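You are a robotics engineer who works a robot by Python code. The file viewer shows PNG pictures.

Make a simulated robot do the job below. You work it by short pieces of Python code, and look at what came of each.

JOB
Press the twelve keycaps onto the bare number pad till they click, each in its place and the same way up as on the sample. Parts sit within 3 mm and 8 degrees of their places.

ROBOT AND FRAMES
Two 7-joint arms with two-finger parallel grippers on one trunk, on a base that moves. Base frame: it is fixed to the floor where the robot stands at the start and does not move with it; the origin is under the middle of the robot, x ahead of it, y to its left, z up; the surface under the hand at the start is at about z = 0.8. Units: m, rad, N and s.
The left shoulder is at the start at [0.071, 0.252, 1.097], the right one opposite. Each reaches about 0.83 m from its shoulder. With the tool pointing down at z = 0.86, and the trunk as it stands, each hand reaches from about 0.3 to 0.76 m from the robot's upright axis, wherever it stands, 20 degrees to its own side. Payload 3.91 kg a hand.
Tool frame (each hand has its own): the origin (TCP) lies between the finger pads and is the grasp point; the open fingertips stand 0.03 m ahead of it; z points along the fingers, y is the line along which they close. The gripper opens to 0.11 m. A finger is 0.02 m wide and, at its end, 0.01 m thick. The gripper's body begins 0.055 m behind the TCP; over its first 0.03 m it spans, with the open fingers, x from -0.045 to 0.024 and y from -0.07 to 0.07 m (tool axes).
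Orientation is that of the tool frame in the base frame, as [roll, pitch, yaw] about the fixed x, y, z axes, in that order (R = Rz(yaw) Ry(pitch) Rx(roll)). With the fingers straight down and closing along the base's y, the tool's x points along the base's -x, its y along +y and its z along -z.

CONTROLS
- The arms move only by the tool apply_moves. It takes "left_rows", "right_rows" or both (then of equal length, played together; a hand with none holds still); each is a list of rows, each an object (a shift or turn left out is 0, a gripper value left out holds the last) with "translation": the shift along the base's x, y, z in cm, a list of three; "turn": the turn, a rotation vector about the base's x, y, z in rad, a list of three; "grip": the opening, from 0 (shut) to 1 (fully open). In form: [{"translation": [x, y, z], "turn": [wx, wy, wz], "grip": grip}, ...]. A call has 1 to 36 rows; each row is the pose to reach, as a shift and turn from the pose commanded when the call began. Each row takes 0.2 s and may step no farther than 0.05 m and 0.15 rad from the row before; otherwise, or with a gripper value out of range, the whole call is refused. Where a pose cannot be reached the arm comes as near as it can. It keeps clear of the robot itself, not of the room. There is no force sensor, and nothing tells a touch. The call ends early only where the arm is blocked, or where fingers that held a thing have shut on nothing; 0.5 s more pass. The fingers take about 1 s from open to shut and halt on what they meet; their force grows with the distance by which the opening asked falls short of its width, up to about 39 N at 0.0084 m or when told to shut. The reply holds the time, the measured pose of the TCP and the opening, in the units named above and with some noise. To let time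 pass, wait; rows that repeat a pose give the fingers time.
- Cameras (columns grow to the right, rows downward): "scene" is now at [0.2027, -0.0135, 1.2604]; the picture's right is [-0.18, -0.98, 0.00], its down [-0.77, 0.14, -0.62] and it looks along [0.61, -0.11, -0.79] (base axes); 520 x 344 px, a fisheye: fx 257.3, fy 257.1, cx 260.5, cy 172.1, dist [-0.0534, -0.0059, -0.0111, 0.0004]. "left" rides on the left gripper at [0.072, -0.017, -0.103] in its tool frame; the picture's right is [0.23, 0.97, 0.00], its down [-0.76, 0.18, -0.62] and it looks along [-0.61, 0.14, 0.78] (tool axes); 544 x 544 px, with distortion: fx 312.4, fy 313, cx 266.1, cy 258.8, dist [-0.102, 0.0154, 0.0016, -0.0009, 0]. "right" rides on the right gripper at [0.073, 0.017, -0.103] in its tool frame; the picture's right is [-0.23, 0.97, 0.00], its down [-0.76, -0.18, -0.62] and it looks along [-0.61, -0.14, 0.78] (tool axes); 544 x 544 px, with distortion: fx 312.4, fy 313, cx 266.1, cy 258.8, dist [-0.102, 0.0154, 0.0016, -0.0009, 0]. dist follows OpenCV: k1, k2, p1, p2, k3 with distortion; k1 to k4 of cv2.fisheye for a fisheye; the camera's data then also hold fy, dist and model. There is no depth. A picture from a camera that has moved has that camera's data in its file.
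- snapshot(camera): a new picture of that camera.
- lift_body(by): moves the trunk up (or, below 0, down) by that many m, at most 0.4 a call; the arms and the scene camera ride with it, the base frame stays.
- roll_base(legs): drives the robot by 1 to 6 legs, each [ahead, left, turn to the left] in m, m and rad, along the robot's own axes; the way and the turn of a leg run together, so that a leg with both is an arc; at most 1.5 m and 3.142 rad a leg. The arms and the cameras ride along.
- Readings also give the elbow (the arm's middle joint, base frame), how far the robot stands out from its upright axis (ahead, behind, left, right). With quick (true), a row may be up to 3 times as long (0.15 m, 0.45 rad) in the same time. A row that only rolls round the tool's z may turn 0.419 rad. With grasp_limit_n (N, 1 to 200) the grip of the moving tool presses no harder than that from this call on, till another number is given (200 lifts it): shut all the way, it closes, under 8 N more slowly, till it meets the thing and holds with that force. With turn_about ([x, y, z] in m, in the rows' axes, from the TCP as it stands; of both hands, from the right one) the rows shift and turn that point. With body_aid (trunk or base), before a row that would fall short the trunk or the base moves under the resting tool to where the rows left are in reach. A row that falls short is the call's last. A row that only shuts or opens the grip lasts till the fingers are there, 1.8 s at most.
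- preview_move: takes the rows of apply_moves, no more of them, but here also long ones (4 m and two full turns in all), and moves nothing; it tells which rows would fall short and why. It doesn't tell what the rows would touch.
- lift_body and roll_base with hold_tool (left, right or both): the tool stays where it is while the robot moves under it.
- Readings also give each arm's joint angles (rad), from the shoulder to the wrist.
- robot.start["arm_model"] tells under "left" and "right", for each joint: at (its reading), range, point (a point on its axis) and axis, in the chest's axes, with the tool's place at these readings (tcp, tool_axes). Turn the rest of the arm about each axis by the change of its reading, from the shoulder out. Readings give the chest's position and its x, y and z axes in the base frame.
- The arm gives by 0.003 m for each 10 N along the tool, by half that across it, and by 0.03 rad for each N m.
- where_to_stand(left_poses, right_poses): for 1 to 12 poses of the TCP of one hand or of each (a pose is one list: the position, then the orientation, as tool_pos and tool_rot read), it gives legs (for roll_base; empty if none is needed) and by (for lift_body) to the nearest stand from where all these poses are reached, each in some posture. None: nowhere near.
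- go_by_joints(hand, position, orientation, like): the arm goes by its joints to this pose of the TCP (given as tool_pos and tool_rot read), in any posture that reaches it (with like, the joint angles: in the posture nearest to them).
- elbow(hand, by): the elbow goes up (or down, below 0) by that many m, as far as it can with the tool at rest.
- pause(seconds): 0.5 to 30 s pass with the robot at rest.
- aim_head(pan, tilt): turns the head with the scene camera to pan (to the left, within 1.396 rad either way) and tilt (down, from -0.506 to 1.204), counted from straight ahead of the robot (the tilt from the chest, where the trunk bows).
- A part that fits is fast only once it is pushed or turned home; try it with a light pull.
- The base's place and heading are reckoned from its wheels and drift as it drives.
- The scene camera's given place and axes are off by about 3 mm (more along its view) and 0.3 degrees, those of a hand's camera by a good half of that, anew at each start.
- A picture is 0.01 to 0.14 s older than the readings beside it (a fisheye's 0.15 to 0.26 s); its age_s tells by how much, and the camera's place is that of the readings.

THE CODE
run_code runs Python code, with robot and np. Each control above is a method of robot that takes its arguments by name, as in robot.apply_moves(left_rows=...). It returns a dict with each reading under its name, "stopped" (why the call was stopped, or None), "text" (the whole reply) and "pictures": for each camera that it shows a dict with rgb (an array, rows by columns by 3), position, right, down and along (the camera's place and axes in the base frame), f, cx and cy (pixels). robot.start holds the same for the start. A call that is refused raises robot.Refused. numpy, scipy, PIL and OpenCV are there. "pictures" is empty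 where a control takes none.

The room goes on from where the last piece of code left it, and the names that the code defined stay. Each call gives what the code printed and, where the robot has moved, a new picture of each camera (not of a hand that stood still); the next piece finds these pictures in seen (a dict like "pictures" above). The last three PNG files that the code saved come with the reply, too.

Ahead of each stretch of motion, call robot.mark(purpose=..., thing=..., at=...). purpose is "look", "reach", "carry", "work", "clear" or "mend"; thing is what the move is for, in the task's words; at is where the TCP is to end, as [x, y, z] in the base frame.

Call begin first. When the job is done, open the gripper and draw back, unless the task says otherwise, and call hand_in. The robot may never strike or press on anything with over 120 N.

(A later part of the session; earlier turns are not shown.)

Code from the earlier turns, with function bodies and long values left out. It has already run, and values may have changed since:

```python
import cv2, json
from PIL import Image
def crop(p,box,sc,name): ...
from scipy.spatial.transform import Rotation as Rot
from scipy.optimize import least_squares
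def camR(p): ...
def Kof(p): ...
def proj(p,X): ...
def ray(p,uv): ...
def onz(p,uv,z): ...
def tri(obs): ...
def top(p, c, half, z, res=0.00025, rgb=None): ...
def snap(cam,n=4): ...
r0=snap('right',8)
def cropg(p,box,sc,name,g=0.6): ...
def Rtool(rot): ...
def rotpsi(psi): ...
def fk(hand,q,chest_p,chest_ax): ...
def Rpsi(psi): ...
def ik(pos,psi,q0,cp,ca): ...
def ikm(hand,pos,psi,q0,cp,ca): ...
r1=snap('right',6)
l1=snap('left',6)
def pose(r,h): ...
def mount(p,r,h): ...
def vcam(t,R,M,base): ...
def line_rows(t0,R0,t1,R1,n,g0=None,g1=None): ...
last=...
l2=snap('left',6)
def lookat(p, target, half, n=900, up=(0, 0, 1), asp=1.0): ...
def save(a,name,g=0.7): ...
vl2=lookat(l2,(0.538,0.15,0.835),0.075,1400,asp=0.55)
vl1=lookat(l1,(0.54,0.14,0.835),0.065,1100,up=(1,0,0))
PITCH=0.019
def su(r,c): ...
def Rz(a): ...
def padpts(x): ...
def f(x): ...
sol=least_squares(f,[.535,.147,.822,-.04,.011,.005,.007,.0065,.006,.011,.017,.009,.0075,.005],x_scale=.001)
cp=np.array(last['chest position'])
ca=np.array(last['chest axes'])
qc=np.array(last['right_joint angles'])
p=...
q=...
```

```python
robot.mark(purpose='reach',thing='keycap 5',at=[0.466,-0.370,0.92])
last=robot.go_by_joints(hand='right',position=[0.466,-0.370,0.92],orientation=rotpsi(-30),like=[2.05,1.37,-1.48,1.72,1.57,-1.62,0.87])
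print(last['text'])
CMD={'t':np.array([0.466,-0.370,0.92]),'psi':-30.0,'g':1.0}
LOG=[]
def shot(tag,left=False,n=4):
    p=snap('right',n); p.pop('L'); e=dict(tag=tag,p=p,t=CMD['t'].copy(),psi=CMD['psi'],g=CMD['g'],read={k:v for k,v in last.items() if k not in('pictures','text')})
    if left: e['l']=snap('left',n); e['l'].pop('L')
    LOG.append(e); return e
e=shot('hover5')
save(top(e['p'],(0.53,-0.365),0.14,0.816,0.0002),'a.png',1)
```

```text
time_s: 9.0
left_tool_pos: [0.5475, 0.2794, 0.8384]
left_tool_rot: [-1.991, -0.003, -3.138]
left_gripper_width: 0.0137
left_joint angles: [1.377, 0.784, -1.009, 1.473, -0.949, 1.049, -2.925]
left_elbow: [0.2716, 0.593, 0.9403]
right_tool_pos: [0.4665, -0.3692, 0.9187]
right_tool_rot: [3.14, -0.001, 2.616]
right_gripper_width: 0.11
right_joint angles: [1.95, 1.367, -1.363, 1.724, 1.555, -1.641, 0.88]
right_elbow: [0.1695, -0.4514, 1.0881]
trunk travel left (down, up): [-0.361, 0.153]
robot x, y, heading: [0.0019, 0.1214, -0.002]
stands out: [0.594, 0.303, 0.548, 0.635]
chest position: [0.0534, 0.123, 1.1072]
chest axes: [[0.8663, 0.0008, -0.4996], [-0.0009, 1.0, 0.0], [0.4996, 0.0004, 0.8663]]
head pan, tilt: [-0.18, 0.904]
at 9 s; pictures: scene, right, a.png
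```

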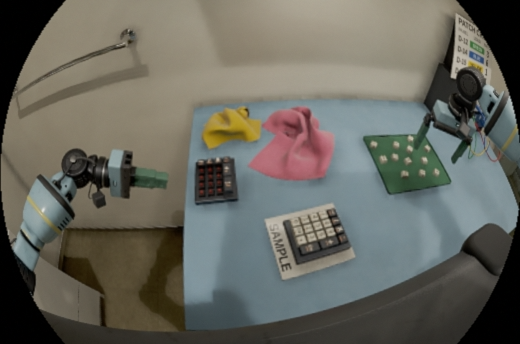

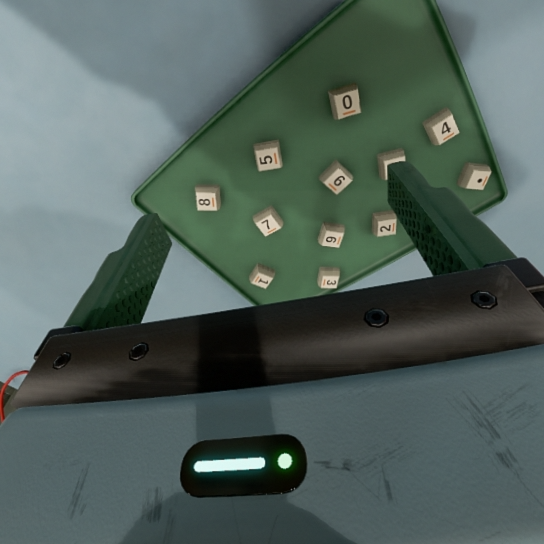

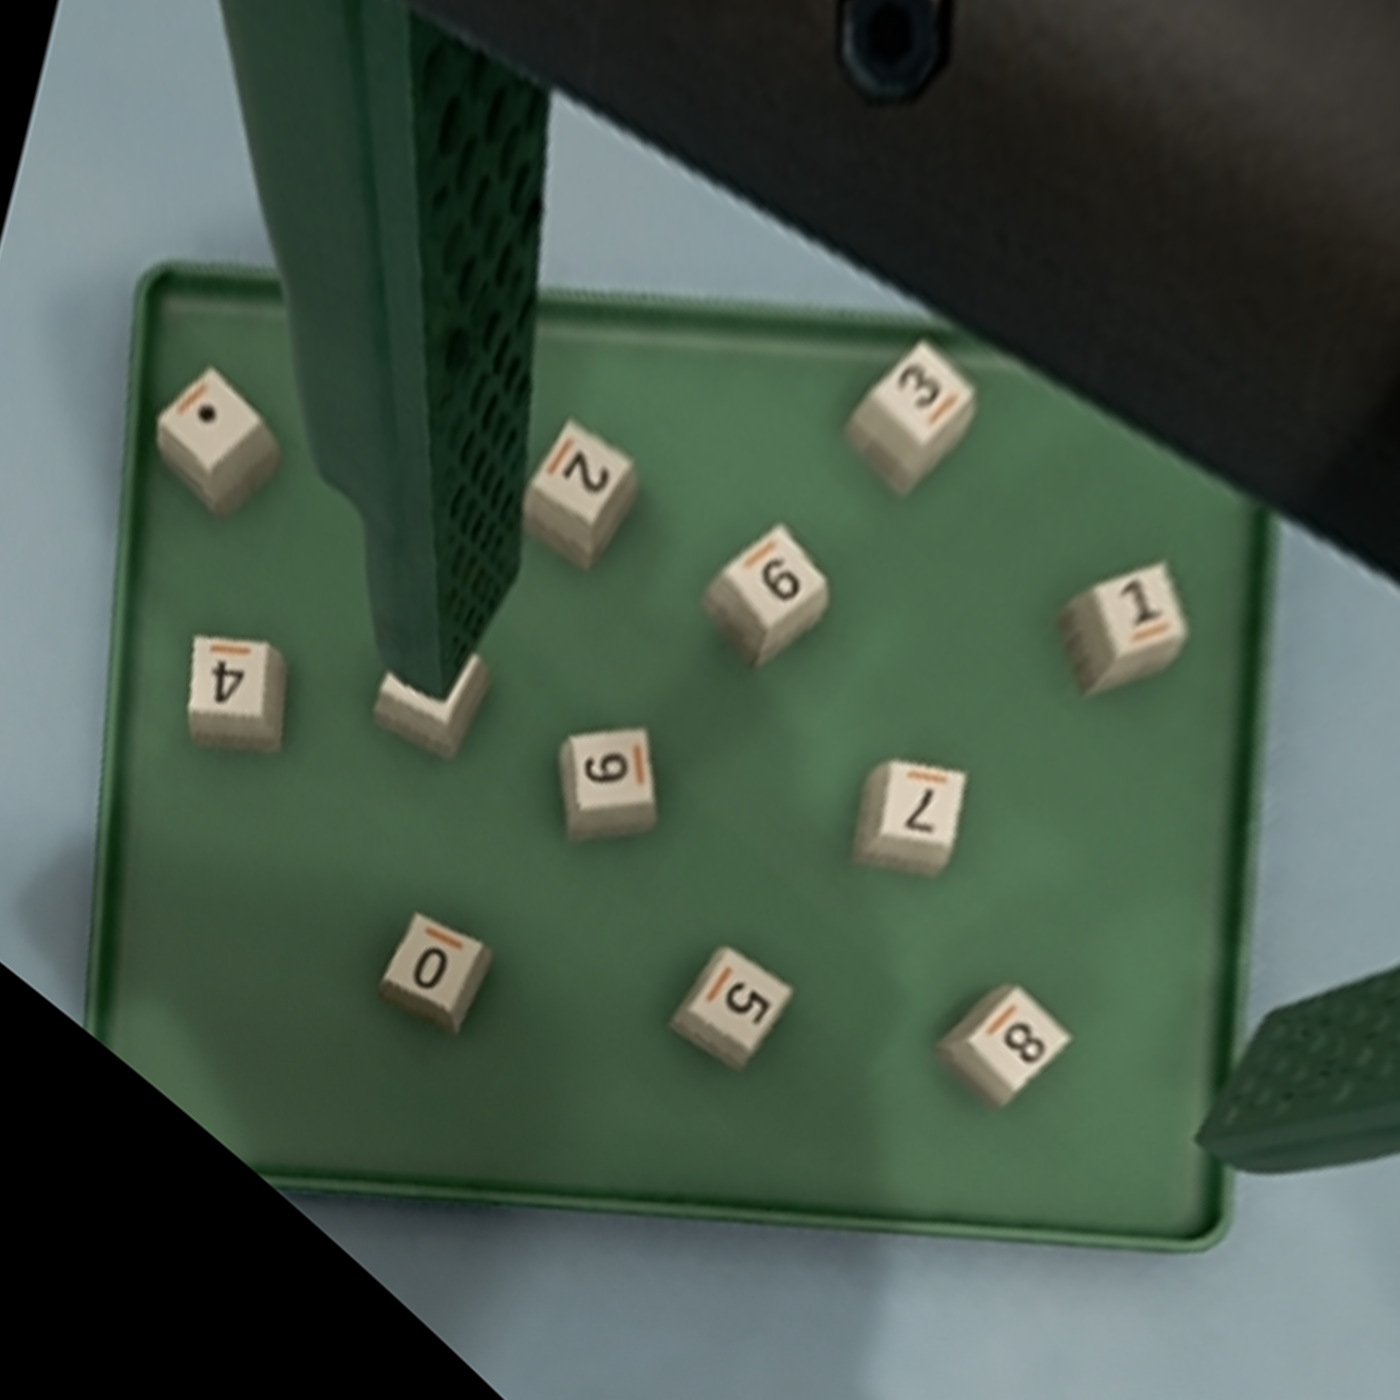

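```python
from scipy.ndimage import map_coordinates, gaussian_filter
print(mount(e['p'],last,'right')[0], Rot.from_matrix(mount(e['p'],last,'right')[1]).as_rotvec())
print('fk',fk('right',last['right_joint angles'],cp,ca)[0])
def lin(rgb): return (rgb/255.)
def edge_pts(p,A,B,img,sign,w=2.5,n=14,trim=0.15,thr=0.015):
    # points along 3D segment A-B; search along the image normal (left of A->B) for the strongest gradient with given sign
    s=np.linspace(trim,1-trim,n); X=A+(B-A)*s[:,None]; uv=proj(p,X)
    d=uv[-1]-uv[0]; d/=np.linalg.norm(d); nr=np.array([-d[1],d[0]])
    return s,uv,nr
def find_edges(p,segs,img,w):
    # segs: (A,B,inside point,sign) sign=+1: inside is brighter ; returns list of (seg idx, s, uv, normal, strength)
    out=[]; ts=np.arange(-w-.5,w+.501,0.1)
    for i,(A,B,C,sg) in enumerate(segs):
        s,uv,nr=edge_pts(p,A,B,img,sg)
        if (proj(p,C)-uv.mean(0))@nr>0: nr=-nr
        for sj,u in zip(s,uv):
            pts=u+ts[:,None]*nr; v=map_coordinates(img,[pts[:,1],pts[:,0]],order=3,prefilter=False)
            g=(v[:-10]-v[10:])*sg; k=int(np.argmax(g))
            if 0<k<len(g)-1 and g[k]>0.012: out.append((i,sj,u+ts[k+5]*nr,nr,g[k]))
    return out
CTW=0.0074; CW=0.009; CH=0.011; CTH=0.006
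def sq(w,z): return np.array([[w,w,z],[-w,w,z],[-w,-w,z],[w,-w,z]])
def topsegs(c,R,w):
    Q=c+sq(w,0)@R.T; return [(Q[i],Q[(i+1)%4],c,1) for i in range(4)]
def fitsegs(p,mk,x0,img,ws=(3,2,1.5,1.2),prior=None):
    x=np.array(x0,float)
    for w in ws:
        E=find_edges(p,mk(x),img,w)
        I=np.array([q[0] for q in E]); Ss=np.array([q[1] for q in E]); U=np.array([q[2] for q in E]); N=np.array([q[3] for q in E])
        def f(x):
            sg=mk(x); A=np.array([s[0] for s in sg])[I]; B=np.array([s[1] for s in sg])[I]
            r=((proj(p,A+(B-A)*Ss[:,None])-U)*N).sum(1)
            return r if prior is None else np.r_[r,prior(x)]
        so=least_squares(f,x,loss='cauchy',f_scale=0.3,x_scale=1e-3,diff_step=None); x=so.x
    return x,np.median(np.abs(so.fun)),E
def fitcap(p,c,th,z,freew=True,ws=(3,2,1.5,1.2)):
    img=p['rgb'][...,0]/255.
    mk=lambda x: topsegs(np.array([x[0],x[1],z]),Rz(x[2]),x[3] if freew else CTW)
    x,r,E=fitsegs(p,mk,[c[0],c[1],np.radians(th),CTW],img,ws)
    return x,r,E
px={'.':(210,422,-137),'2':(584,470,-120),'6':(778,578,-137),'3':(923,391,48),'1':(1142,610,22),'4':(229,675,178),'9':(613,768,94),'7':(923,803,175),'0':(433,963,156),'5':(743,1000,-122),'8':(1018,1040,-131)}
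CAP={}; ims=[]
for k,(a,b,th) in px.items():
    c=np.array([0.53-(b-699.5)*.0002,-0.365-(a-699.5)*.0002])
    x,r,E=fitcap(e['p'],c,th,0.816,ws=(1.5,1.2,1.2)); CAP[k]=np.array([x[0],x[1],np.degrees(x[2])]); print(k,x[:2].round(4),np.degrees(x[2]).round(1),(x[3]*1e3).round(2),round(r,2),len(E))
    ims.append(lookat(e['p'],(x[0],x[1],.816),.013,260,up=Rz(x[2])[:,0])['rgb'])
ims.append(ims[0]*0)
save(np.vstack([np.hstack(ims[i:i+4]) for i in (0,4,8)]),'a.png',1)
```

```text
[ 0.07106401  0.01507851 -0.10530511] [ 0.47688342  0.60101972 -1.72325305]
fk [ 0.46625955 -0.36889162  0.91973843]
. [ 0.5862 -0.267 ] -135.9 7.35 0.1 56
2 [ 0.5755 -0.3412] -122.3 7.36 0.09 56
6 [ 0.5548 -0.38  ] -142.2 7.4 0.09 56
3 [ 0.5914 -0.4096] 44.9 7.44 0.03 56
1 [ 0.548  -0.4531] 19.1 7.37 0.07 56
4 [ 0.5347 -0.2707] 175.6 7.31 0.1 56
9 [ 0.5162 -0.3476] 96.1 7.39 0.03 56
7 [ 0.5093 -0.4096] 170.3 7.37 0.01 56
0 [ 0.4777 -0.3117] 154.6 7.29 0.1 56
5 [ 0.47   -0.3732] -123.6 7.51 0.19 56
8 [ 0.4622 -0.4286] -135.5 7.44 0.11 56
at 9 s; pictures: a.png
```

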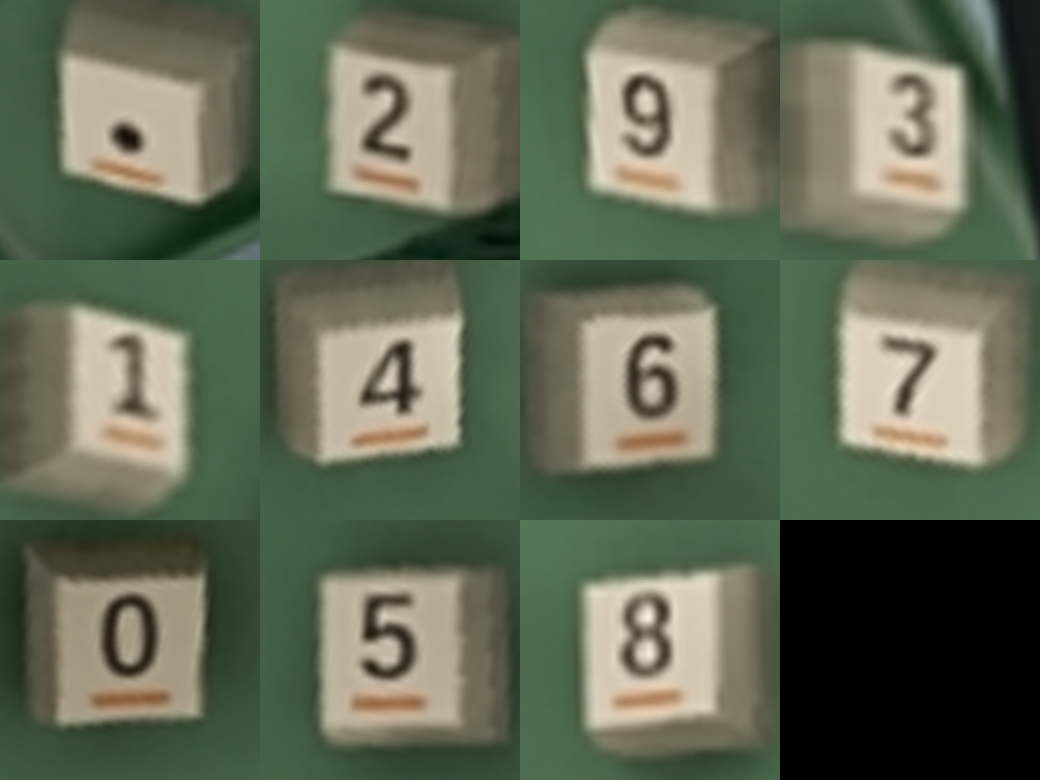

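```python
CAP['6'],CAP['9']=CAP['9'],CAP['6']
def dedupe(p): return {k:v for k,v in p.items() if k!='L'}
for k in ['.','2','4','6','0','5','8']:
    X=np.r_[CAP[k][:2],.816]; uv=proj(e['p'],X)
    x,r,E=fitcap(r1,CAP[k][:2]+[0.001,0.001],CAP[k][2],0.816,freew=False,ws=(2,1.5,1.2,1.2))
    Y,err=tri([(e['p'],uv),(r1,proj(r1,np.r_[x[:2],.816]))]); print(k,(x[:2]-CAP[k][:2]).round(4),Y.round(4),err)
x,r,E=fitcap(r0,(.5337,-.3130),-117,0.816,freew=False,ws=(2,1.5,1.2,1.2)); print(x,np.degrees(x[2]))
x,r,E=fitcap(r1,(.5337,-.3110),-117,0.816,freew=False,ws=(2,1.5,1.2,1.2)); print(x,np.degrees(x[2]))
MRR=Rot.from_rotvec([0.4767,0.6036,-1.7238]).as_matrix()
def toolcam(base,m,Rm=None): return vcam(np.zeros(3),np.eye(3),(np.array(m),MRR if Rm is None else Rm),base)
obs=np.array([(156.2,212.4),(171.7,242.4),(386.8,164.8),(387.1,200.8)])
def f(x): return (proj(toolcam(r0,x[:3]),[[x[3],-.055,.03],[-x[3],-.055,.03],[x[3],.055,.03],[-x[3],.055,.03]])-obs).ravel()
so=least_squares(f,[.073,.017,-.103,.009],x_scale=1e-3); print(so.x,so.fun.round(2))
```

```text
. [-0.0015  0.0021] [ 0.5884 -0.266   0.8122] [array([-0.4, -1. ]), array([-0. ,  0.5])]
2 [-0.0014  0.0022] [ 0.5785 -0.3414  0.811 ] [array([-0.3, -0.9]), array([-0. ,  0.5])]
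4 [-0.0018  0.0021] [ 0.5363 -0.2697  0.8117] [array([-0.7, -1. ]), array([0.1, 0.6])]
6 [-0.0016  0.002 ] [ 0.5187 -0.3484  0.8096] [array([-0.6, -0.6]), array([0.1, 0.4])]
0 [-0.002  0.002] [ 0.4788 -0.3116  0.8101] [array([-0.8, -0.6]), array([0.3, 0.4])]
5 [-0.0017  0.0021] [ 0.4723 -0.3756  0.8068] [array([-0.3, -0.1]), array([0.1, 0.1])]
8 [-0.0018  0.002 ] [ 0.4655 -0.4353  0.8027] [array([ 0.2, -0. ]), array([-0.1, -0. ])]
[ 0.53168984 -0.31281561 -2.01886901  0.0074    ] -115.6726734762088
[ 0.53327893 -0.30929636 -2.01135613  0.0074    ] -115.24221739058135
[ 0.07125642  0.01473826 -0.10167671  0.00924117] [ 0.31  0.58 -0.09  0.48 -0.09 -0.6  -0.09 -0.36]
at 9 s; pictures: none, as the robot has not moved
```

```python
CAP['00']=np.array([0.5350,-0.3114,-115.4])
MNT=so.x[:3].copy()
def wcam(e): return vcam(e['t'],Rpsi(e['psi']),(MNT,MRR),e['p'])
def mkrows(path):
    return [{'translation':((np.array(t)-CMD['t'])*100).tolist(),'turn':[0,0,float(np.radians(ps-CMD['psi']))],'grip':float(g)} for t,ps,g in path]
def play(path,**kw):
    global last
    last=robot.apply_moves(right_rows=mkrows(path),**kw)
    t,ps,g=path[-1]; CMD.update(t=np.array(t,float),psi=float(ps),g=float(g))
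    if last['stopped']: print('STOPPED',last['text']); raise RuntimeError('stopped')
    d=(np.array(last['right_tool_pos'])-CMD['t'])*1e3; w=np.degrees(Rot.from_matrix(Rtool(last['right_tool_rot'])@Rpsi(ps).T).as_rotvec())
    print('t',last['time_s'],'cmd',CMD['t'].round(4),round(ps,1),'read-cmd mm',d.round(1),'deg',w.round(2),'w',last['right_gripper_width'],'q',last['right_joint angles'])
    return last
def seg(t1,ps1=None,g1=None,n=4,start=None):
    t0,ps0,g0=start if start is not None else (CMD['t'],CMD['psi'],CMD['g'])
    ps1=ps0 if ps1 is None else ps1; g1=g0 if g1 is None else g1; out=[]
    for i in range(1,n+1):
        u=i/n; s=0.4*u+0.6*u*u*(3-2*u); out.append((np.array(t0)+(np.array(t1)-t0)*s,ps0+(ps1-ps0)*s,g1))
    return out
ZC=0.814
x,r,E=fitcap(wcam(e),CAP['5'][:2]+[0,0],CAP['5'][2],ZC); print(x,np.degrees(x[2]),r)
tgt=np.array([x[0],x[1],ZC+.03+.012])
robot.mark(purpose='reach',thing='keycap 5',at=tgt.tolist())
play(seg(tgt,np.degrees(x[2])+90,0.028/0.11,5))
e=shot('pre5'); cropg(e['p'],(200,130,330,260),8,'a.png',0.8)
```

```text
[ 0.4702761  -0.37311245 -2.15232423  0.00737292] -123.31909440393008 0.07195857757258523
t 10.5 cmd [ 0.4703 -0.3731  0.856 ] -33.3 read-cmd mm [1.  1.4 2. ] deg [-0.08  0.26  0.05] w 0.0275 q [1.829, 1.344, -1.403, 1.688, 1.501, -1.492, 0.922]
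at 10 s; pictures: scene, right, a.png
```

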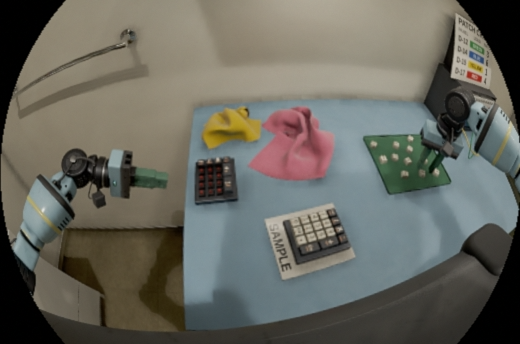

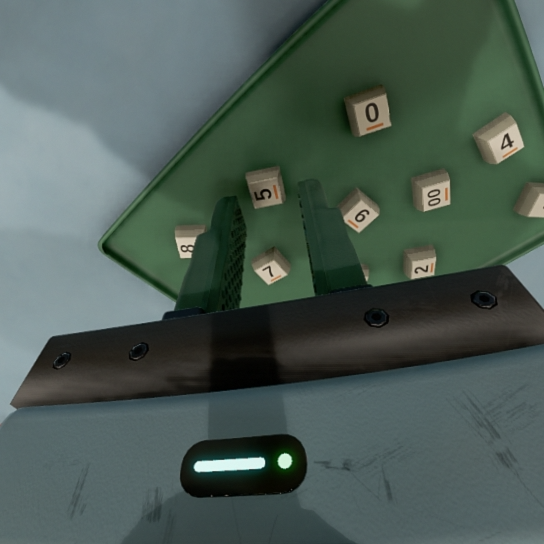

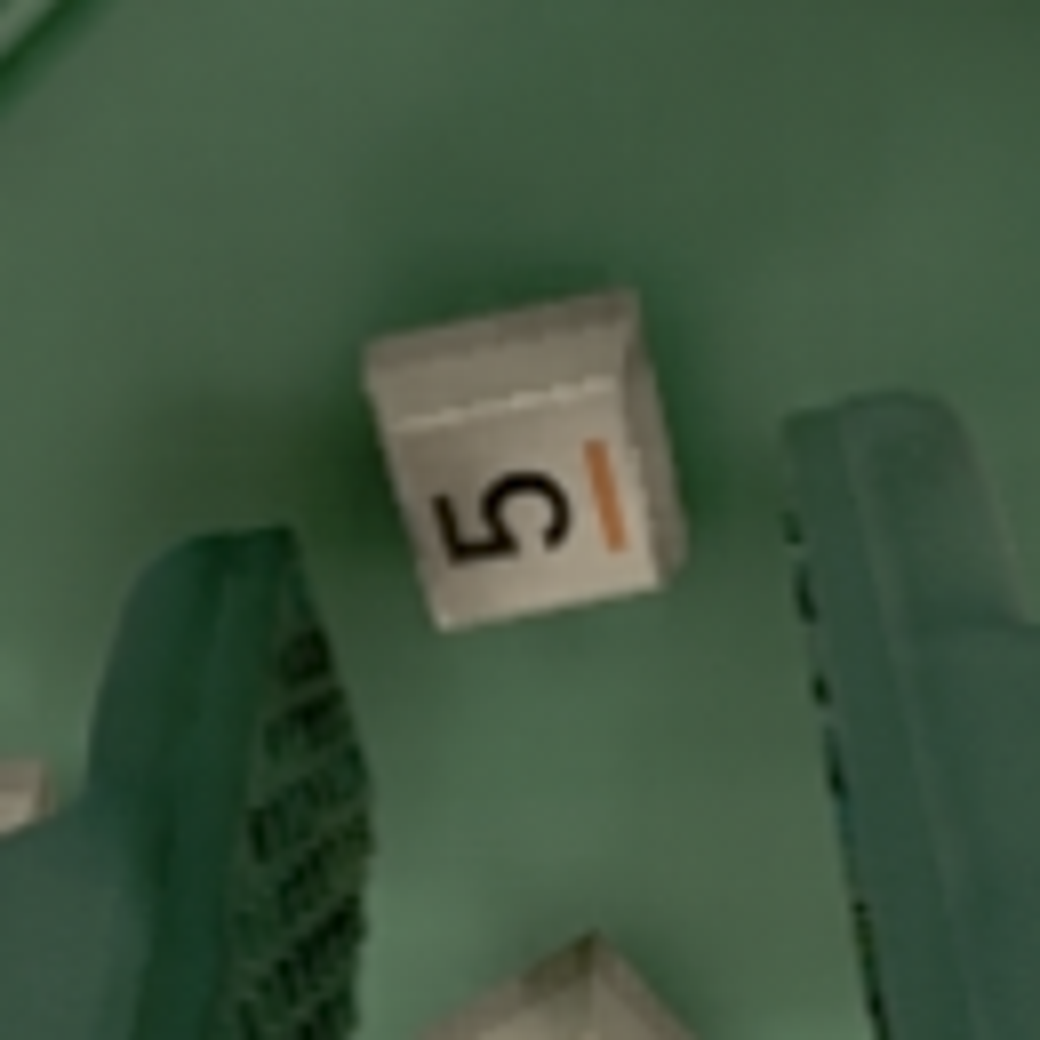

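```python
def barpix(p,X,rad=7):
    uv=proj(p,X); a=p['rgb'].astype(float)
    for _ in range(3):
        y0,x0=int(round(uv[1])),int(round(uv[0])); yy,xx=np.mgrid[y0-rad:y0+rad+1,x0-rad:x0+rad+1]
        b=a[np.clip(yy,0,543),np.clip(xx,0,543)]; o=(b[...,0]-b[...,2])/(b[...,0]+b[...,2]+20)
        w=np.clip(o-(0.6*np.median(o[o>0])+0.4*o.max()),0,None); uv=np.array([(w*xx).sum(),(w*yy).sum()])/w.sum()
    return uv
views=[('r0',r0,list(CAP),[-.003,-.0015]),('r1',r1,['.','2','4','6','0','5','8','00'],[-.0015,.002]),('h5',wcam(LOG[0]),[k for k in CAP if k!='00'],[0,0]),('p5',wcam(LOG[1]),['5','0','4','00','7'],[-.001,-.001])]
OB=[]
for vi,(nm,p,ks,off) in enumerate(views):
    for k in ks:
        x,r,E=fitcap(p,CAP[k][:2]+off,CAP[k][2],0.815,ws=(2,1.5,1.2,1.2))
        OB.append((vi,k,proj(p,np.r_[x[:2],.815])))
        if vi>=2: print(nm,k,((x[:2]-CAP[k][:2])*1e3).round(1),round(np.degrees(x[2])-CAP[k][2],1),(x[3]*1e3).round(2),round(r,2))
def pert(p,d):
    q=dict(p); q['position']=p['position']+d[:3]; C=camR(p)@Rot.from_rotvec(d[3:6]).as_matrix().T; q['right'],q['down'],q['along']=C; return q
KS=list(CAP)
def f(x):
    z=x[0]; XY=x[1:25].reshape(12,2); D=x[25:].reshape(-1,6); ps=[pert(v[1],d) for v,d in zip(views,D)]
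    return np.concatenate([(proj(ps[vi],np.r_[XY[KS.index(k)],z])-uv)/0.2 for vi,k,uv in OB]+[(D/[.0015,.0015,.0015,.004,.004,.004]).ravel()])
so=least_squares(f,np.r_[.814,np.array([CAP[k][:2] for k in KS]).ravel(),np.zeros(24)],x_scale=1e-3,loss='soft_l1')
print('z',so.x[0],'rms',np.sqrt((so.fun**2).mean())); D=so.x[25:].reshape(-1,6); print((D*1e3).round(1))
XY=so.x[1:25].reshape(12,2)
p=pert(views[3][1],D[3]); Xc=camR(p)@(np.r_[XY[KS.index('5')],so.x[0]]-p['position']); print('cap 5 top in tool',(MRR.T@Xc+MNT)*1e3)
print(proj(toolcam(r0,MNT),[[.00924,-.01375,.03],[-.00924,-.01375,.03],[.00924,.01375,.03]]).round(1), [(200+a/8-.44,130+b/8-.44) for a,b in [(293,524),(372,780),(779,418)]])
```

```text
Traceback (most recent call last):
  File "code18", line 12, in <module>
    x,r,E=fitcap(p,CAP[k][:2]+off,CAP[k][2],0.815,ws=(2,1.5,1.2,1.2))
          ~~~~~~^^^^^^^^^^^^^^^^^^^^^^^^^^^^^^^^^^^^^^^^^^^^^^^^^^^^^
  File "code15", line 39, in fitcap
    x,r,E=fitsegs(p,mk,[c[0],c[1],np.radians(th),CTW],img,ws)
          ~~~~~~~^^^^^^^^^^^^^^^^^^^^^^^^^^^^^^^^^^^^^^^^^^^^
  File "code15", line 34, in fitsegs
    so=least_squares(f,x,loss='cauchy',f_scale=0.3,x_scale=1e-3,diff_step=None); x=so.x
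  File "code15", line 31, in f
    sg=mk(x); A=np.array([s[0] for s in sg])[I]; B=np.array([s[1] for s in sg])[I]
                ~~~~~~~~~~~~~~~~~~~~~~~~~~~~^^^
IndexError: arrays used as indices must be of integer (or boolean) type
at 10 s; pictures: none, as the robot has not moved
```

```python
def fitcap(p,c,th,z,freew=True,ws=(3,2,1.5,1.2)):
    img=p['rgb'][...,0]/255.; x0=np.array([c[0],c[1],np.radians(th),CTW])
    mk=lambda x: topsegs(np.array([x[0],x[1],z]),Rz(x[2]),x[3] if freew else CTW)
    return fitsegs(p,mk,x0,img,ws,prior=lambda x:(x-x0)/[.03,.03,1.5,.01])
OB=[]
for vi,(nm,p,ks,off) in enumerate(views):
    for k in ks:
        x,r,E=fitcap(p,CAP[k][:2]+off,CAP[k][2],0.815,freew=vi>=2,ws=(2,1.5,1.2,1.2))
        OB.append((vi,k,proj(p,np.r_[x[:2],.815])))
        print(nm,k,((x[:2]-CAP[k][:2])*1e3).round(1),round(np.degrees(x[2])-CAP[k][2],1),(x[3]*1e3).round(2),round(r,2))
def pert(p,d):
    q=dict(p); q['position']=p['position']+d[:3]; C=camR(p)@Rot.from_rotvec(d[3:6]).as_matrix().T; q['right'],q['down'],q['along']=C; return q
KS=list(CAP)
def f(x):
    z=x[0]; XY=x[1:25].reshape(12,2); D=x[25:].reshape(-1,6); ps=[pert(v[1],d) for v,d in zip(views,D)]
    return np.concatenate([(proj(ps[vi],np.r_[XY[KS.index(k)],z])-uv)/0.2 for vi,k,uv in OB]+[(D/[.0015,.0015,.0015,.004,.004,.004]).ravel()])
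so=least_squares(f,np.r_[.814,np.array([CAP[k][:2] for k in KS]).ravel(),np.zeros(24)],x_scale=1e-3,loss='soft_l1')
print('z',so.x[0],'rms',np.sqrt((so.fun**2).mean())); D=so.x[25:].reshape(-1,6); print((D*1e3).round(1))
XY=so.x[1:25].reshape(12,2)
p=pert(views[3][1],D[3]); Xc=camR(p)@(np.r_[XY[KS.index('5')],so.x[0]]-p['position']); print('cap 5 top in tool',(MRR.T@Xc+MNT)*1e3)
print(proj(toolcam(r0,MNT),[[.00924,-.01375,.03],[-.00924,-.01375,.03],[.00924,.01375,.03]]).round(1), [(200+a/8-.44,130+b/8-.44) for a,b in [(293,524),(372,780),(779,418)]])
```

```text
r0 . [-3.  -1.7] -0.8 7.4 0.1
r0 2 [-2.9 -1.9] 0.5 7.4 0.1
r0 6 [-2.9 -2. ] 0.2 7.4 0.1
r0 3 [-3.  -2.4] -2.2 7.4 0.18
r0 1 [-3.2 -2.2] 0.1 7.4 0.08
r0 4 [-2.7 -1.6] -1.2 7.4 0.11
r0 9 [-3.1 -2.1] 0.1 7.4 0.1
r0 7 [-2.8 -1.8] 0.0 7.4 0.17
r0 0 [-3.1 -1.8] 0.3 7.4 0.01
r0 5 [-2.6 -1.3] 0.2 7.4 0.07
r0 8 [-2.7 -1.9] 0.9 7.4 0.03
r0 00 [-2.7 -1.4] -0.5 7.4 0.19
r1 . [-0.8  1.9] -0.1 7.4 0.1
r1 2 [-0.7  1.8] -0.2 7.4 0.18
r1 4 [-1.3  1.9] -1.0 7.4 0.11
r1 6 [-1.1  1.6] -0.1 7.4 0.1
r1 0 [-1.6  1.6] -1.0 7.4 0.12
r1 5 [-1.3  1.6] -0.6 7.4 0.01
r1 8 [-1.4  1.3] 0.8 7.4 0.1
r1 00 [-1.2  1.7] 0.3 7.4 0.09
h5 . [-0.2  0.1] 2.8 7.32 0.1
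h5 2 [0.1 1.5] 0.6 7.37 0.1
h5 6 [-1.5 -1.5] 0.2 7.35 0.07
h5 3 [0.5 1.1] 1.6 7.44 0.09
h5 1 [-1.3 -1. ] 0.2 7.34 0.02
Traceback (most recent call last):
  File "code19", line 8, in <module>
    x,r,E=fitcap(p,CAP[k][:2]+off,CAP[k][2],0.815,freew=vi>=2,ws=(2,1.5,1.2,1.2))
          ~~~~~~^^^^^^^^^^^^^^^^^^^^^^^^^^^^^^^^^^^^^^^^^^^^^^^^^^^^^^^^^^^^^^^^^
  File "code19", line 4, in fitcap
    return fitsegs(p,mk,x0,img,ws,prior=lambda x:(x-x0)/[.03,.03,1.5,.01])
  File "code15", line 34, in fitsegs
    so=least_squares(f,x,loss='cauchy',f_scale=0.3,x_scale=1e-3,diff_step=None); x=so.x
  File "code15", line 31, in f
    sg=mk(x); A=np.array([s[0] for s in sg])[I]; B=np.array([s[1] for s in sg])[I]
                ~~~~~~~~~~~~~~~~~~~~~~~~~~~~^^^
IndexError: arrays used as indices must be of integer (or boolean) type
at 10 s; pictures: none, as the robot has not moved
```

```python
ga=np.arange(-6.75,6.76,0.25)*1e-3
GU,GV=np.meshgrid(-ga,-ga,indexing='ij'); GRID=np.stack([GU,GV,0*GU],-1).reshape(-1,3)
def samp(img,uv): return map_coordinates(img,[uv[:,1],uv[:,0]],order=3,prefilter=False,mode='nearest')
def chan(p): return p['rgb'][...,1:].mean(-1)/255.
def mktmpl(p,c,R): return samp(chan(p),proj(p,c+GRID@R.T))
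TM={k:mktmpl(LOG[0]['p'],np.r_[CAP[k][:2],.816],Rz(np.radians(CAP[k][2]))) for k in CAP if k!='00'}
def tres(v,T,m=None):
    A=np.c_[T,T*GRID[:,0]*100,T*GRID[:,1]*100,np.ones(len(T))]
    if m is not None: A=A[m]; v=v[m]
    r=v-A@np.linalg.lstsq(A,v,rcond=None)[0]; return r/(v.std()+1e-6)
def tfit(p,k,c,th,z,search=0.004,m=None):
    img=chan(p); T=TM[k]; R=Rz(np.radians(th)); c=np.r_[c[:2],z]
    if search:
        n=int(search/.00025); gb=np.arange(-27-n,28+n)*.00025; U,V=np.meshgrid(-gb,-gb,indexing='ij')
        B=samp(img,proj(p,c+np.stack([U,V,0*U],-1).reshape(-1,3)@R.T)).reshape(U.shape)
        M=cv2.matchTemplate(B.astype(np.float32),T.reshape(GU.shape).astype(np.float32),cv2.TM_CCOEFF_NORMED)
        i,j=np.unravel_index(M.argmax(),M.shape); c=c+R@[(n-i)*.00025,(n-j)*.00025,0]
    f=lambda x: tres(samp(img,proj(p,c+[x[0]*1e-3,x[1]*1e-3,0]+GRID@Rz(np.radians(th+x[2]*5)).T)),T,m)
    so=least_squares(f,[0,0,0],method='lm',diff_step=None,x_scale=1.0)
    return np.array([c[0]+so.x[0]*1e-3,c[1]+so.x[1]*1e-3,th+so.x[2]*5]),np.sqrt((so.fun**2).mean())
p5=wcam(LOG[1])
for k in ['5','0','4','7']:
    x,r=tfit(p5,k,CAP[k],CAP[k][2],ZC); x2,r2,_=fitcap(p5,x,x[2],ZC,ws=(1,1)); print(k,((x-CAP[k])*[1e3,1e3,1]).round(2),round(r,2),'edge-tmpl',((x2[:2]-x[:2])*1e3).round(2),round(np.degrees(x2[2])-x[2],2),round(x2[3]*1e3,2))
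c=onz(p5,[(437,197)],ZC)[0]; x2,r2,_=fitcap(p5,c,-115.4,ZC,ws=(2,1.5,1,1)); print(x2,np.degrees(x2[2]),r2)
TM['00']=mktmpl(p5,np.r_[x2[:2],ZC],Rz(x2[2]))
save(cv2.resize(np.hstack([(TM[k]/TM[k].max()*255).reshape(GU.shape) for k in KS]).astype(np.uint8),None,fx=2,fy=2),'a.png',1)
OB=[]
for vi,(nm,p,ks,off) in enumerate(views):
    for k in ks:
        x,r=tfit(p,k,CAP[k],CAP[k][2],ZC,0.005); OB.append((vi,k,proj(p,np.r_[x[:2],ZC])))
def pert(p,d):
    q=dict(p); q['position']=p['position']+d[:3]; C=camR(p)@Rot.from_rotvec(d[3:6]).as_matrix().T; q['right'],q['down'],q['along']=C; return q
KS=list(CAP)
def f(x):
    z=x[0]; XY=x[1:25].reshape(12,2); D=x[25:].reshape(-1,6); ps=[pert(v[1],d) for v,d in zip(views,D)]
    return np.concatenate([(proj(ps[vi],np.r_[XY[KS.index(k)],z])-uv)/0.2 for vi,k,uv in OB]+[(D/[.0015,.0015,.0015,.004,.004,.004]).ravel()])
so=least_squares(f,np.r_[.814,np.array([CAP[k][:2] for k in KS]).ravel(),np.zeros(24)],x_scale=1e-3,loss='soft_l1')
print('z',so.x[0],'rms',np.sqrt((so.fun**2).mean())); D=so.x[25:].reshape(-1,6); print((D*1e3).round(1))
XY=so.x[1:25].reshape(12,2)
p=pert(views[3][1],D[3]); Xc=camR(p)@(np.r_[XY[KS.index('5')],so.x[0]]-p['position']); print('cap 5 top in tool',(MRR.T@Xc+MNT)*1e3)
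print(proj(toolcam(r0,MNT),[[.00924,-.01375,.03],[-.00924,-.01375,.03],[.00924,.01375,.03]]).round(1), [(200+a/8-.44,130+b/8-.44) for a,b in [(293,524),(372,780),(779,418)]])
```

```text
5 [-2.11 -1.38  0.1 ] 0.23 edge-tmpl [-0.22  0.2 ] -0.34 7.46
0 [-1.94 -1.96 -0.29] 0.15 edge-tmpl [0.  0.1] -0.42 7.16
4 [-2.03 -2.34 -0.66] 0.2 edge-tmpl [-0.16 -0.03] -0.18 7.26
7 [-2.54 -1.06 -0.43] 0.17 edge-tmpl [-0.04  0.06] -0.22 7.26
[ 0.53283173 -0.31310709 -2.03402254  0.00729562] -116.54090670495056 0.08561077334336402
Traceback (most recent call last):
  File "code20", line 26, in <module>
    save(cv2.resize(np.hstack([(TM[k]/TM[k].max()*255).reshape(GU.shape) for k in KS]).astype(np.uint8),None,fx=2,fy=2),'a.png',1)
                                                                                  ^^
NameError: name 'KS' is not defined
at 10 s; pictures: none, as the robot has not moved
```

```python
KS=list(CAP)
save(cv2.resize(np.hstack([(TM[k]/TM[k].max()*255).reshape(GU.shape) for k in KS]).astype(np.uint8),None,fx=2,fy=2),'a.png',1)
OB=[]
for vi,(nm,p,ks,off) in enumerate(views):
    for k in ks:
        x,r=tfit(p,k,CAP[k],CAP[k][2],ZC,0.005); OB.append((vi,k,proj(p,np.r_[x[:2],ZC])))
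def pert(p,d):
    q=dict(p); q['position']=p['position']+d[:3]; C=camR(p)@Rot.from_rotvec(d[3:6]).as_matrix().T; q['right'],q['down'],q['along']=C; return q
def f(x):
    z=x[0]; XY=x[1:25].reshape(12,2); D=x[25:].reshape(-1,6); ps=[pert(v[1],d) for v,d in zip(views,D)]
    return np.concatenate([(proj(ps[vi],np.r_[XY[KS.index(k)],z])-uv)/0.2 for vi,k,uv in OB]+[(D/[.0015,.0015,.0015,.004,.004,.004]).ravel()])
so=least_squares(f,np.r_[.814,np.array([CAP[k][:2] for k in KS]).ravel(),np.zeros(24)],x_scale=1e-3,loss='soft_l1')
print('z',so.x[0],'rms',np.sqrt((so.fun**2).mean())); D=so.x[25:].reshape(-1,6); print((D*1e3).round(1))
XY=so.x[1:25].reshape(12,2)
p=pert(views[3][1],D[3]); Xc=camR(p)@(np.r_[XY[KS.index('5')],so.x[0]]-p['position']); print('cap 5 top in tool',(MRR.T@Xc+MNT)*1e3)
print(proj(toolcam(r0,MNT),[[.00924,-.01375,.03],[-.00924,-.01375,.03],[.00924,.01375,.03]]).round(1), [(200+a/8-.44,130+b/8-.44) for a,b in [(293,524),(372,780),(779,418)]])
```

```text
z 0.8105266088219397 rms 0.24864003325150008
[[-0.2  0.3  0.5  0.5 -1.9  0.4]
 [ 0.1 -0.8 -0.1 -1.2  1.3 -1.5]
 [-0.4 -0.3 -0.1  2.7 -0.6 -1.3]
 [ 0.6  0.7 -0.2 -2.8  1.   2.3]]
cap 5 top in tool [-0.47991778 -2.88618448 45.37484485]
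[[237.3 194.9]
 [247.7 227.4]
 [295.5 182.5]] [(236.185, 195.06), (246.06, 227.06), (296.935, 181.81)]
at 10 s; pictures: a.png
```

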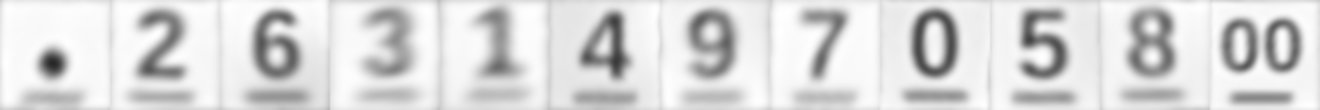

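```python
obs2=np.array([(156.2,212.4),(171.7,242.4),(386.8,164.8),(387.1,200.8),(236.185,195.06),(246.06,227.06),(296.935,181.81)])
def f(x):
    a=.055+x[4]; b=.01385+x[4]; w=x[3]
    return (proj(toolcam(r0,x[:3]),[[w,-a,.03],[-w,-a,.03],[w,a,.03],[-w,a,.03],[w,-b,.03],[-w,-b,.03],[w,b,.03]])-obs2).ravel()
s2=least_squares(f,[.073,.017,-.103,.009,0],x_scale=1e-3); print(s2.x*1e3,s2.fun.round(2))
MNT=s2.x[:3].copy(); c5=MRR.T@Xc+MNT; print('cap5 in tool',c5*1e3)
for k in KS: CAP[k][:2]=XY[KS.index(k)]
ZC=0.811; CTW=0.0075
def wire(v,c,R,col=(255,0,0),img=None):
    img=v['rgb'] if img is None else img
    Q=[c+sq(CTW,0)@R.T,c+sq(CW,-CTH)@R.T,c+sq(CW,-CH)@R.T]
    for q in Q:
        for uv in proj(v,q): cv2.circle(img,tuple(int(a) for a in (uv*16).round()),3*16,col,-1,cv2.LINE_AA,4)
p5=wcam(LOG[1]); ims=[]
for k in ['5','0','4','00']:
    x,r=tfit(p5,k,CAP[k],CAP[k][2],ZC); x2,r2,_=fitcap(p5,x,x[2],ZC,ws=(1,1)); print(k,x.round(4),(x2[3]*1e3).round(2), (Rpsi(CMD['psi']).T@(np.r_[x[:2],ZC]-CMD['t'])*1e3).round(2))
    v=lookat(p5,np.r_[x[:2],ZC-.004],.018,600,up=Rz(np.radians(x[2]))[:,0]); v['rgb']=(255*(v['rgb']/255.)**.7).astype(np.uint8); wire(v,np.r_[x[:2],ZC],Rz(np.radians(x[2]))); ims.append(v['rgb'])
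save(np.vstack([np.hstack(ims[:2]),np.hstack(ims[2:])]),'a.png',1)
```

```text
[  72.17968023   14.92856598 -103.55794621    9.32967175    0.76427564] [ 0.34  0.47 -0.12  0.26 -0.1  -0.71 -0.1  -0.61 -0.27  0.    0.3   0.4
 -0.    0.27]
cap5 in tool [ 0.44334708 -2.69587449 43.49360753]
5 [   0.4689   -0.3757 -123.2845] 7.72 [-0.28 -2.86 45.  ]
0 [  0.477   -0.3127 154.2569] 7.41 [27.56 54.15 45.  ]
4 [  0.5358  -0.2707 174.8515] 7.51 [  1.49 121.62  45.  ]
00 [   0.5361   -0.3121 -116.527 ] 7.54 [-21.47  87.08  45.  ]
at 10 s; pictures: a.png
```

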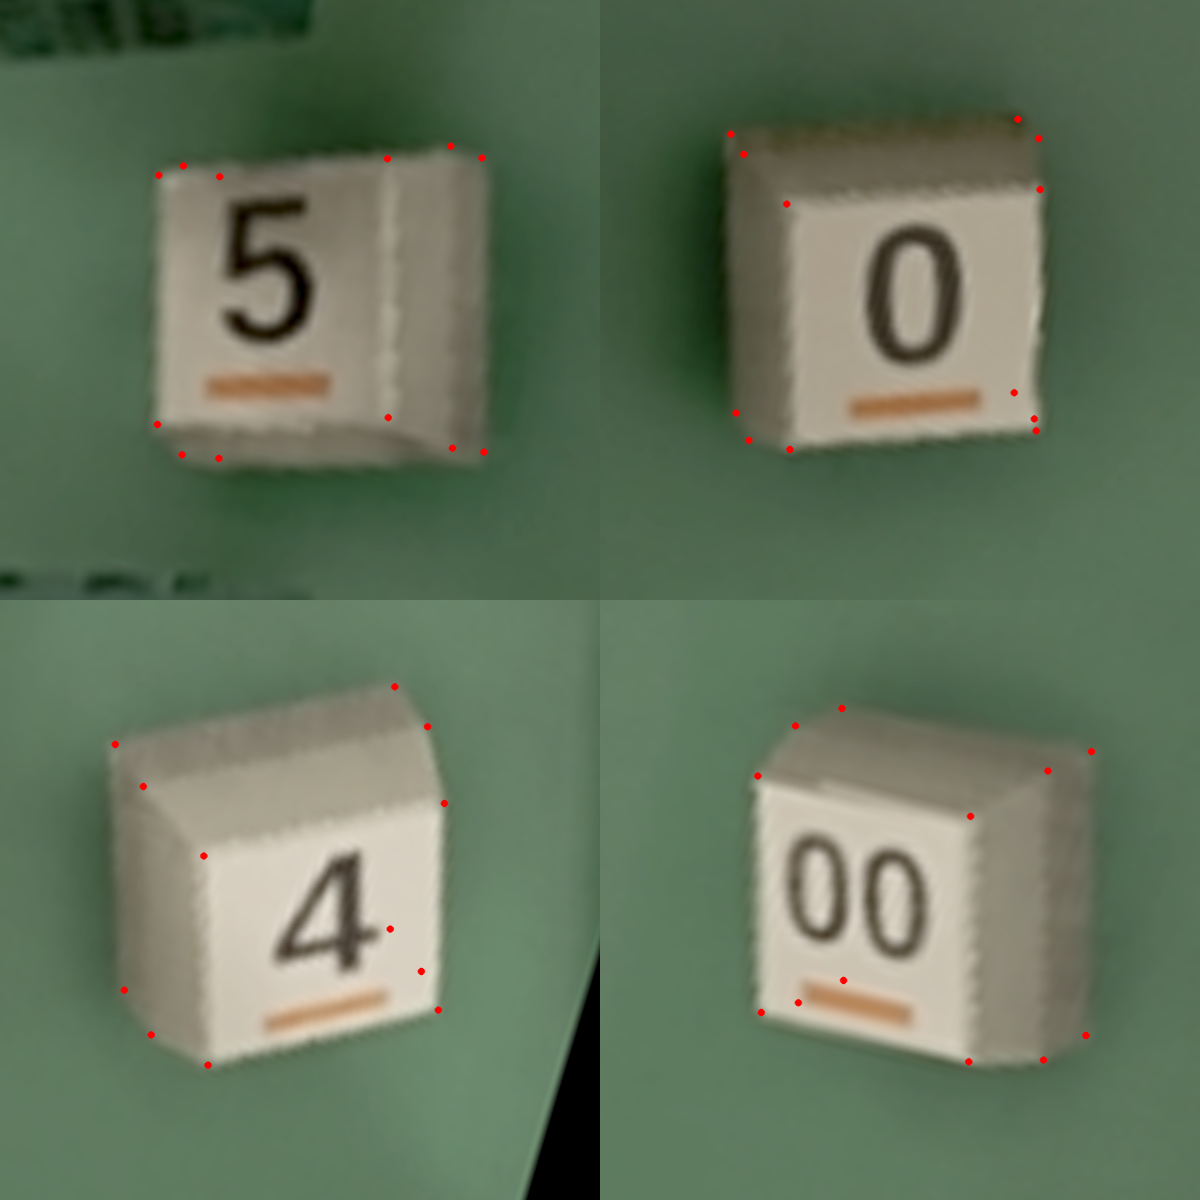

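```python
def tmpl_bar(T):
    A=T.reshape(GU.shape); bg=np.median(A[42:,np.r_[3:9,46:52]]); sub=np.clip((bg-A[43:]),0,None); sub=np.clip(sub-0.4*sub.max(),0,None)
    return np.array([(sub*GU[43:]).sum(),(sub*GV[43:]).sum()])/sub.sum()
BO={k:tmpl_bar(TM[k]) for k in KS}; print({k:(v*1e3).round(2).tolist() for k,v in BO.items()})
tgt=CMD['t']+Rpsi(CMD['psi'])@[0,-.0028,.0183]
robot.mark(purpose='reach',thing='keycap 5',at=tgt.tolist())
play(seg(tgt,n=3))
e=shot('at5'); cropg(e['p'],(200,130,330,260),8,'a.png',0.8)
def traypose(e,ks,verbose=True,sig=(.002,.004)):
    p=wcam(e); O=[]
    for k in ks:
        uv=proj(p,np.r_[CAP[k][:2],ZC])
        if not(25<uv[0]<520 and 25<uv[1]<300): continue
        x,r=tfit(p,k,CAP[k],CAP[k][2],ZC,0.005)
        if r<0.42: O.append((k,proj(p,np.r_[x[:2],ZC]),r))
    X=np.array([np.r_[CAP[k][:2],ZC] for k,_,_ in O]); U=np.array([u for _,u,_ in O])
    so=least_squares(lambda d:np.r_[((proj(pert(p,d),X)-U)/0.15).ravel(),d[:3]/sig[0],d[3:]/sig[1]],np.zeros(6),x_scale=1e-3,loss='soft_l1')
    q=pert(p,so.x); R=camR(q).T@MRR; t=q['position']-R@MNT
    if verbose: print('seen',[(k,round(r,2)) for k,_,r in O],'res',np.abs(so.fun[:-6]).max().round(1),'tip dev mm',((t+R@[0,0,.03]-e['t']+[0,0,.03])*1e3).round(2),'rot',np.degrees(so.x[3:]).round(2))
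    return q,t,R
for ee in LOG:
    q,t,R=traypose(ee,KS); print(ee['tag'],'cap5 in tool',(R.T@(np.r_[CAP['5'][:2],ZC]-t)*1e3).round(2))
```

```text
{'.': [-5.65, 0.26], '2': [-5.28, 0.22], '6': [-5.25, -0.49], '3': [-5.08, -0.85], '1': [-5.04, -0.3], '4': [-5.45, 0.01], '9': [-5.41, 0.26], '7': [-5.49, 0.13], '0': [-5.11, -0.04], '5': [-5.34, 0.09], '8': [-5.03, 0.11], '00': [-5.36, 0.45]}
t 11.5 cmd [ 0.4687 -0.3755  0.8377] -33.3 read-cmd mm [ 1.   0.5 -1.8] deg [-0.08  0.26  0.05] w 0.0275 q [1.789, 1.342, -1.415, 1.677, 1.487, -1.442, 0.916]
seen [('.', np.float64(0.07)), ('2', np.float64(0.1)), ('6', np.float64(0.1)), ('3', np.float64(0.11)), ('1', np.float64(0.11)), ('4', np.float64(0.08)), ('9', np.float64(0.1)), ('7', np.float64(0.1)), ('0', np.float64(0.11)), ('5', np.float64(0.11)), ('8', np.float64(0.11))] res 0.6 tip dev mm [ 0.32 -0.63 -1.65] rot [ 0.16 -0.03 -0.08]
hover5 cap5 in tool [ -5.38  -2.64 107.34]
seen [('2', np.float64(0.21)), ('6', np.float64(0.24)), ('4', np.float64(0.21)), ('7', np.float64(0.18)), ('0', np.float64(0.17)), ('5', np.float64(0.24)), ('00', np.float64(0.21))] res 0.6 tip dev mm [ 1.26 -0.22 -1.42] rot [-0.19  0.12  0.13]
pre5 cap5 in tool [ 0.42 -2.69 43.59]
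seen [('2', np.float64(0.39)), ('6', np.float64(0.27)), ('0', np.float64(0.26)), ('5', np.float64(0.31)), ('00', np.float64(0.34))] res 184.3 tip dev mm [ 0.94 -0.06 -3.64] rot [-0.44 -0.02 -0.04]
at5 cap5 in tool [2.000e-02 5.000e-02 2.306e+01]
at 12 s; pictures: scene, right, a.png
```

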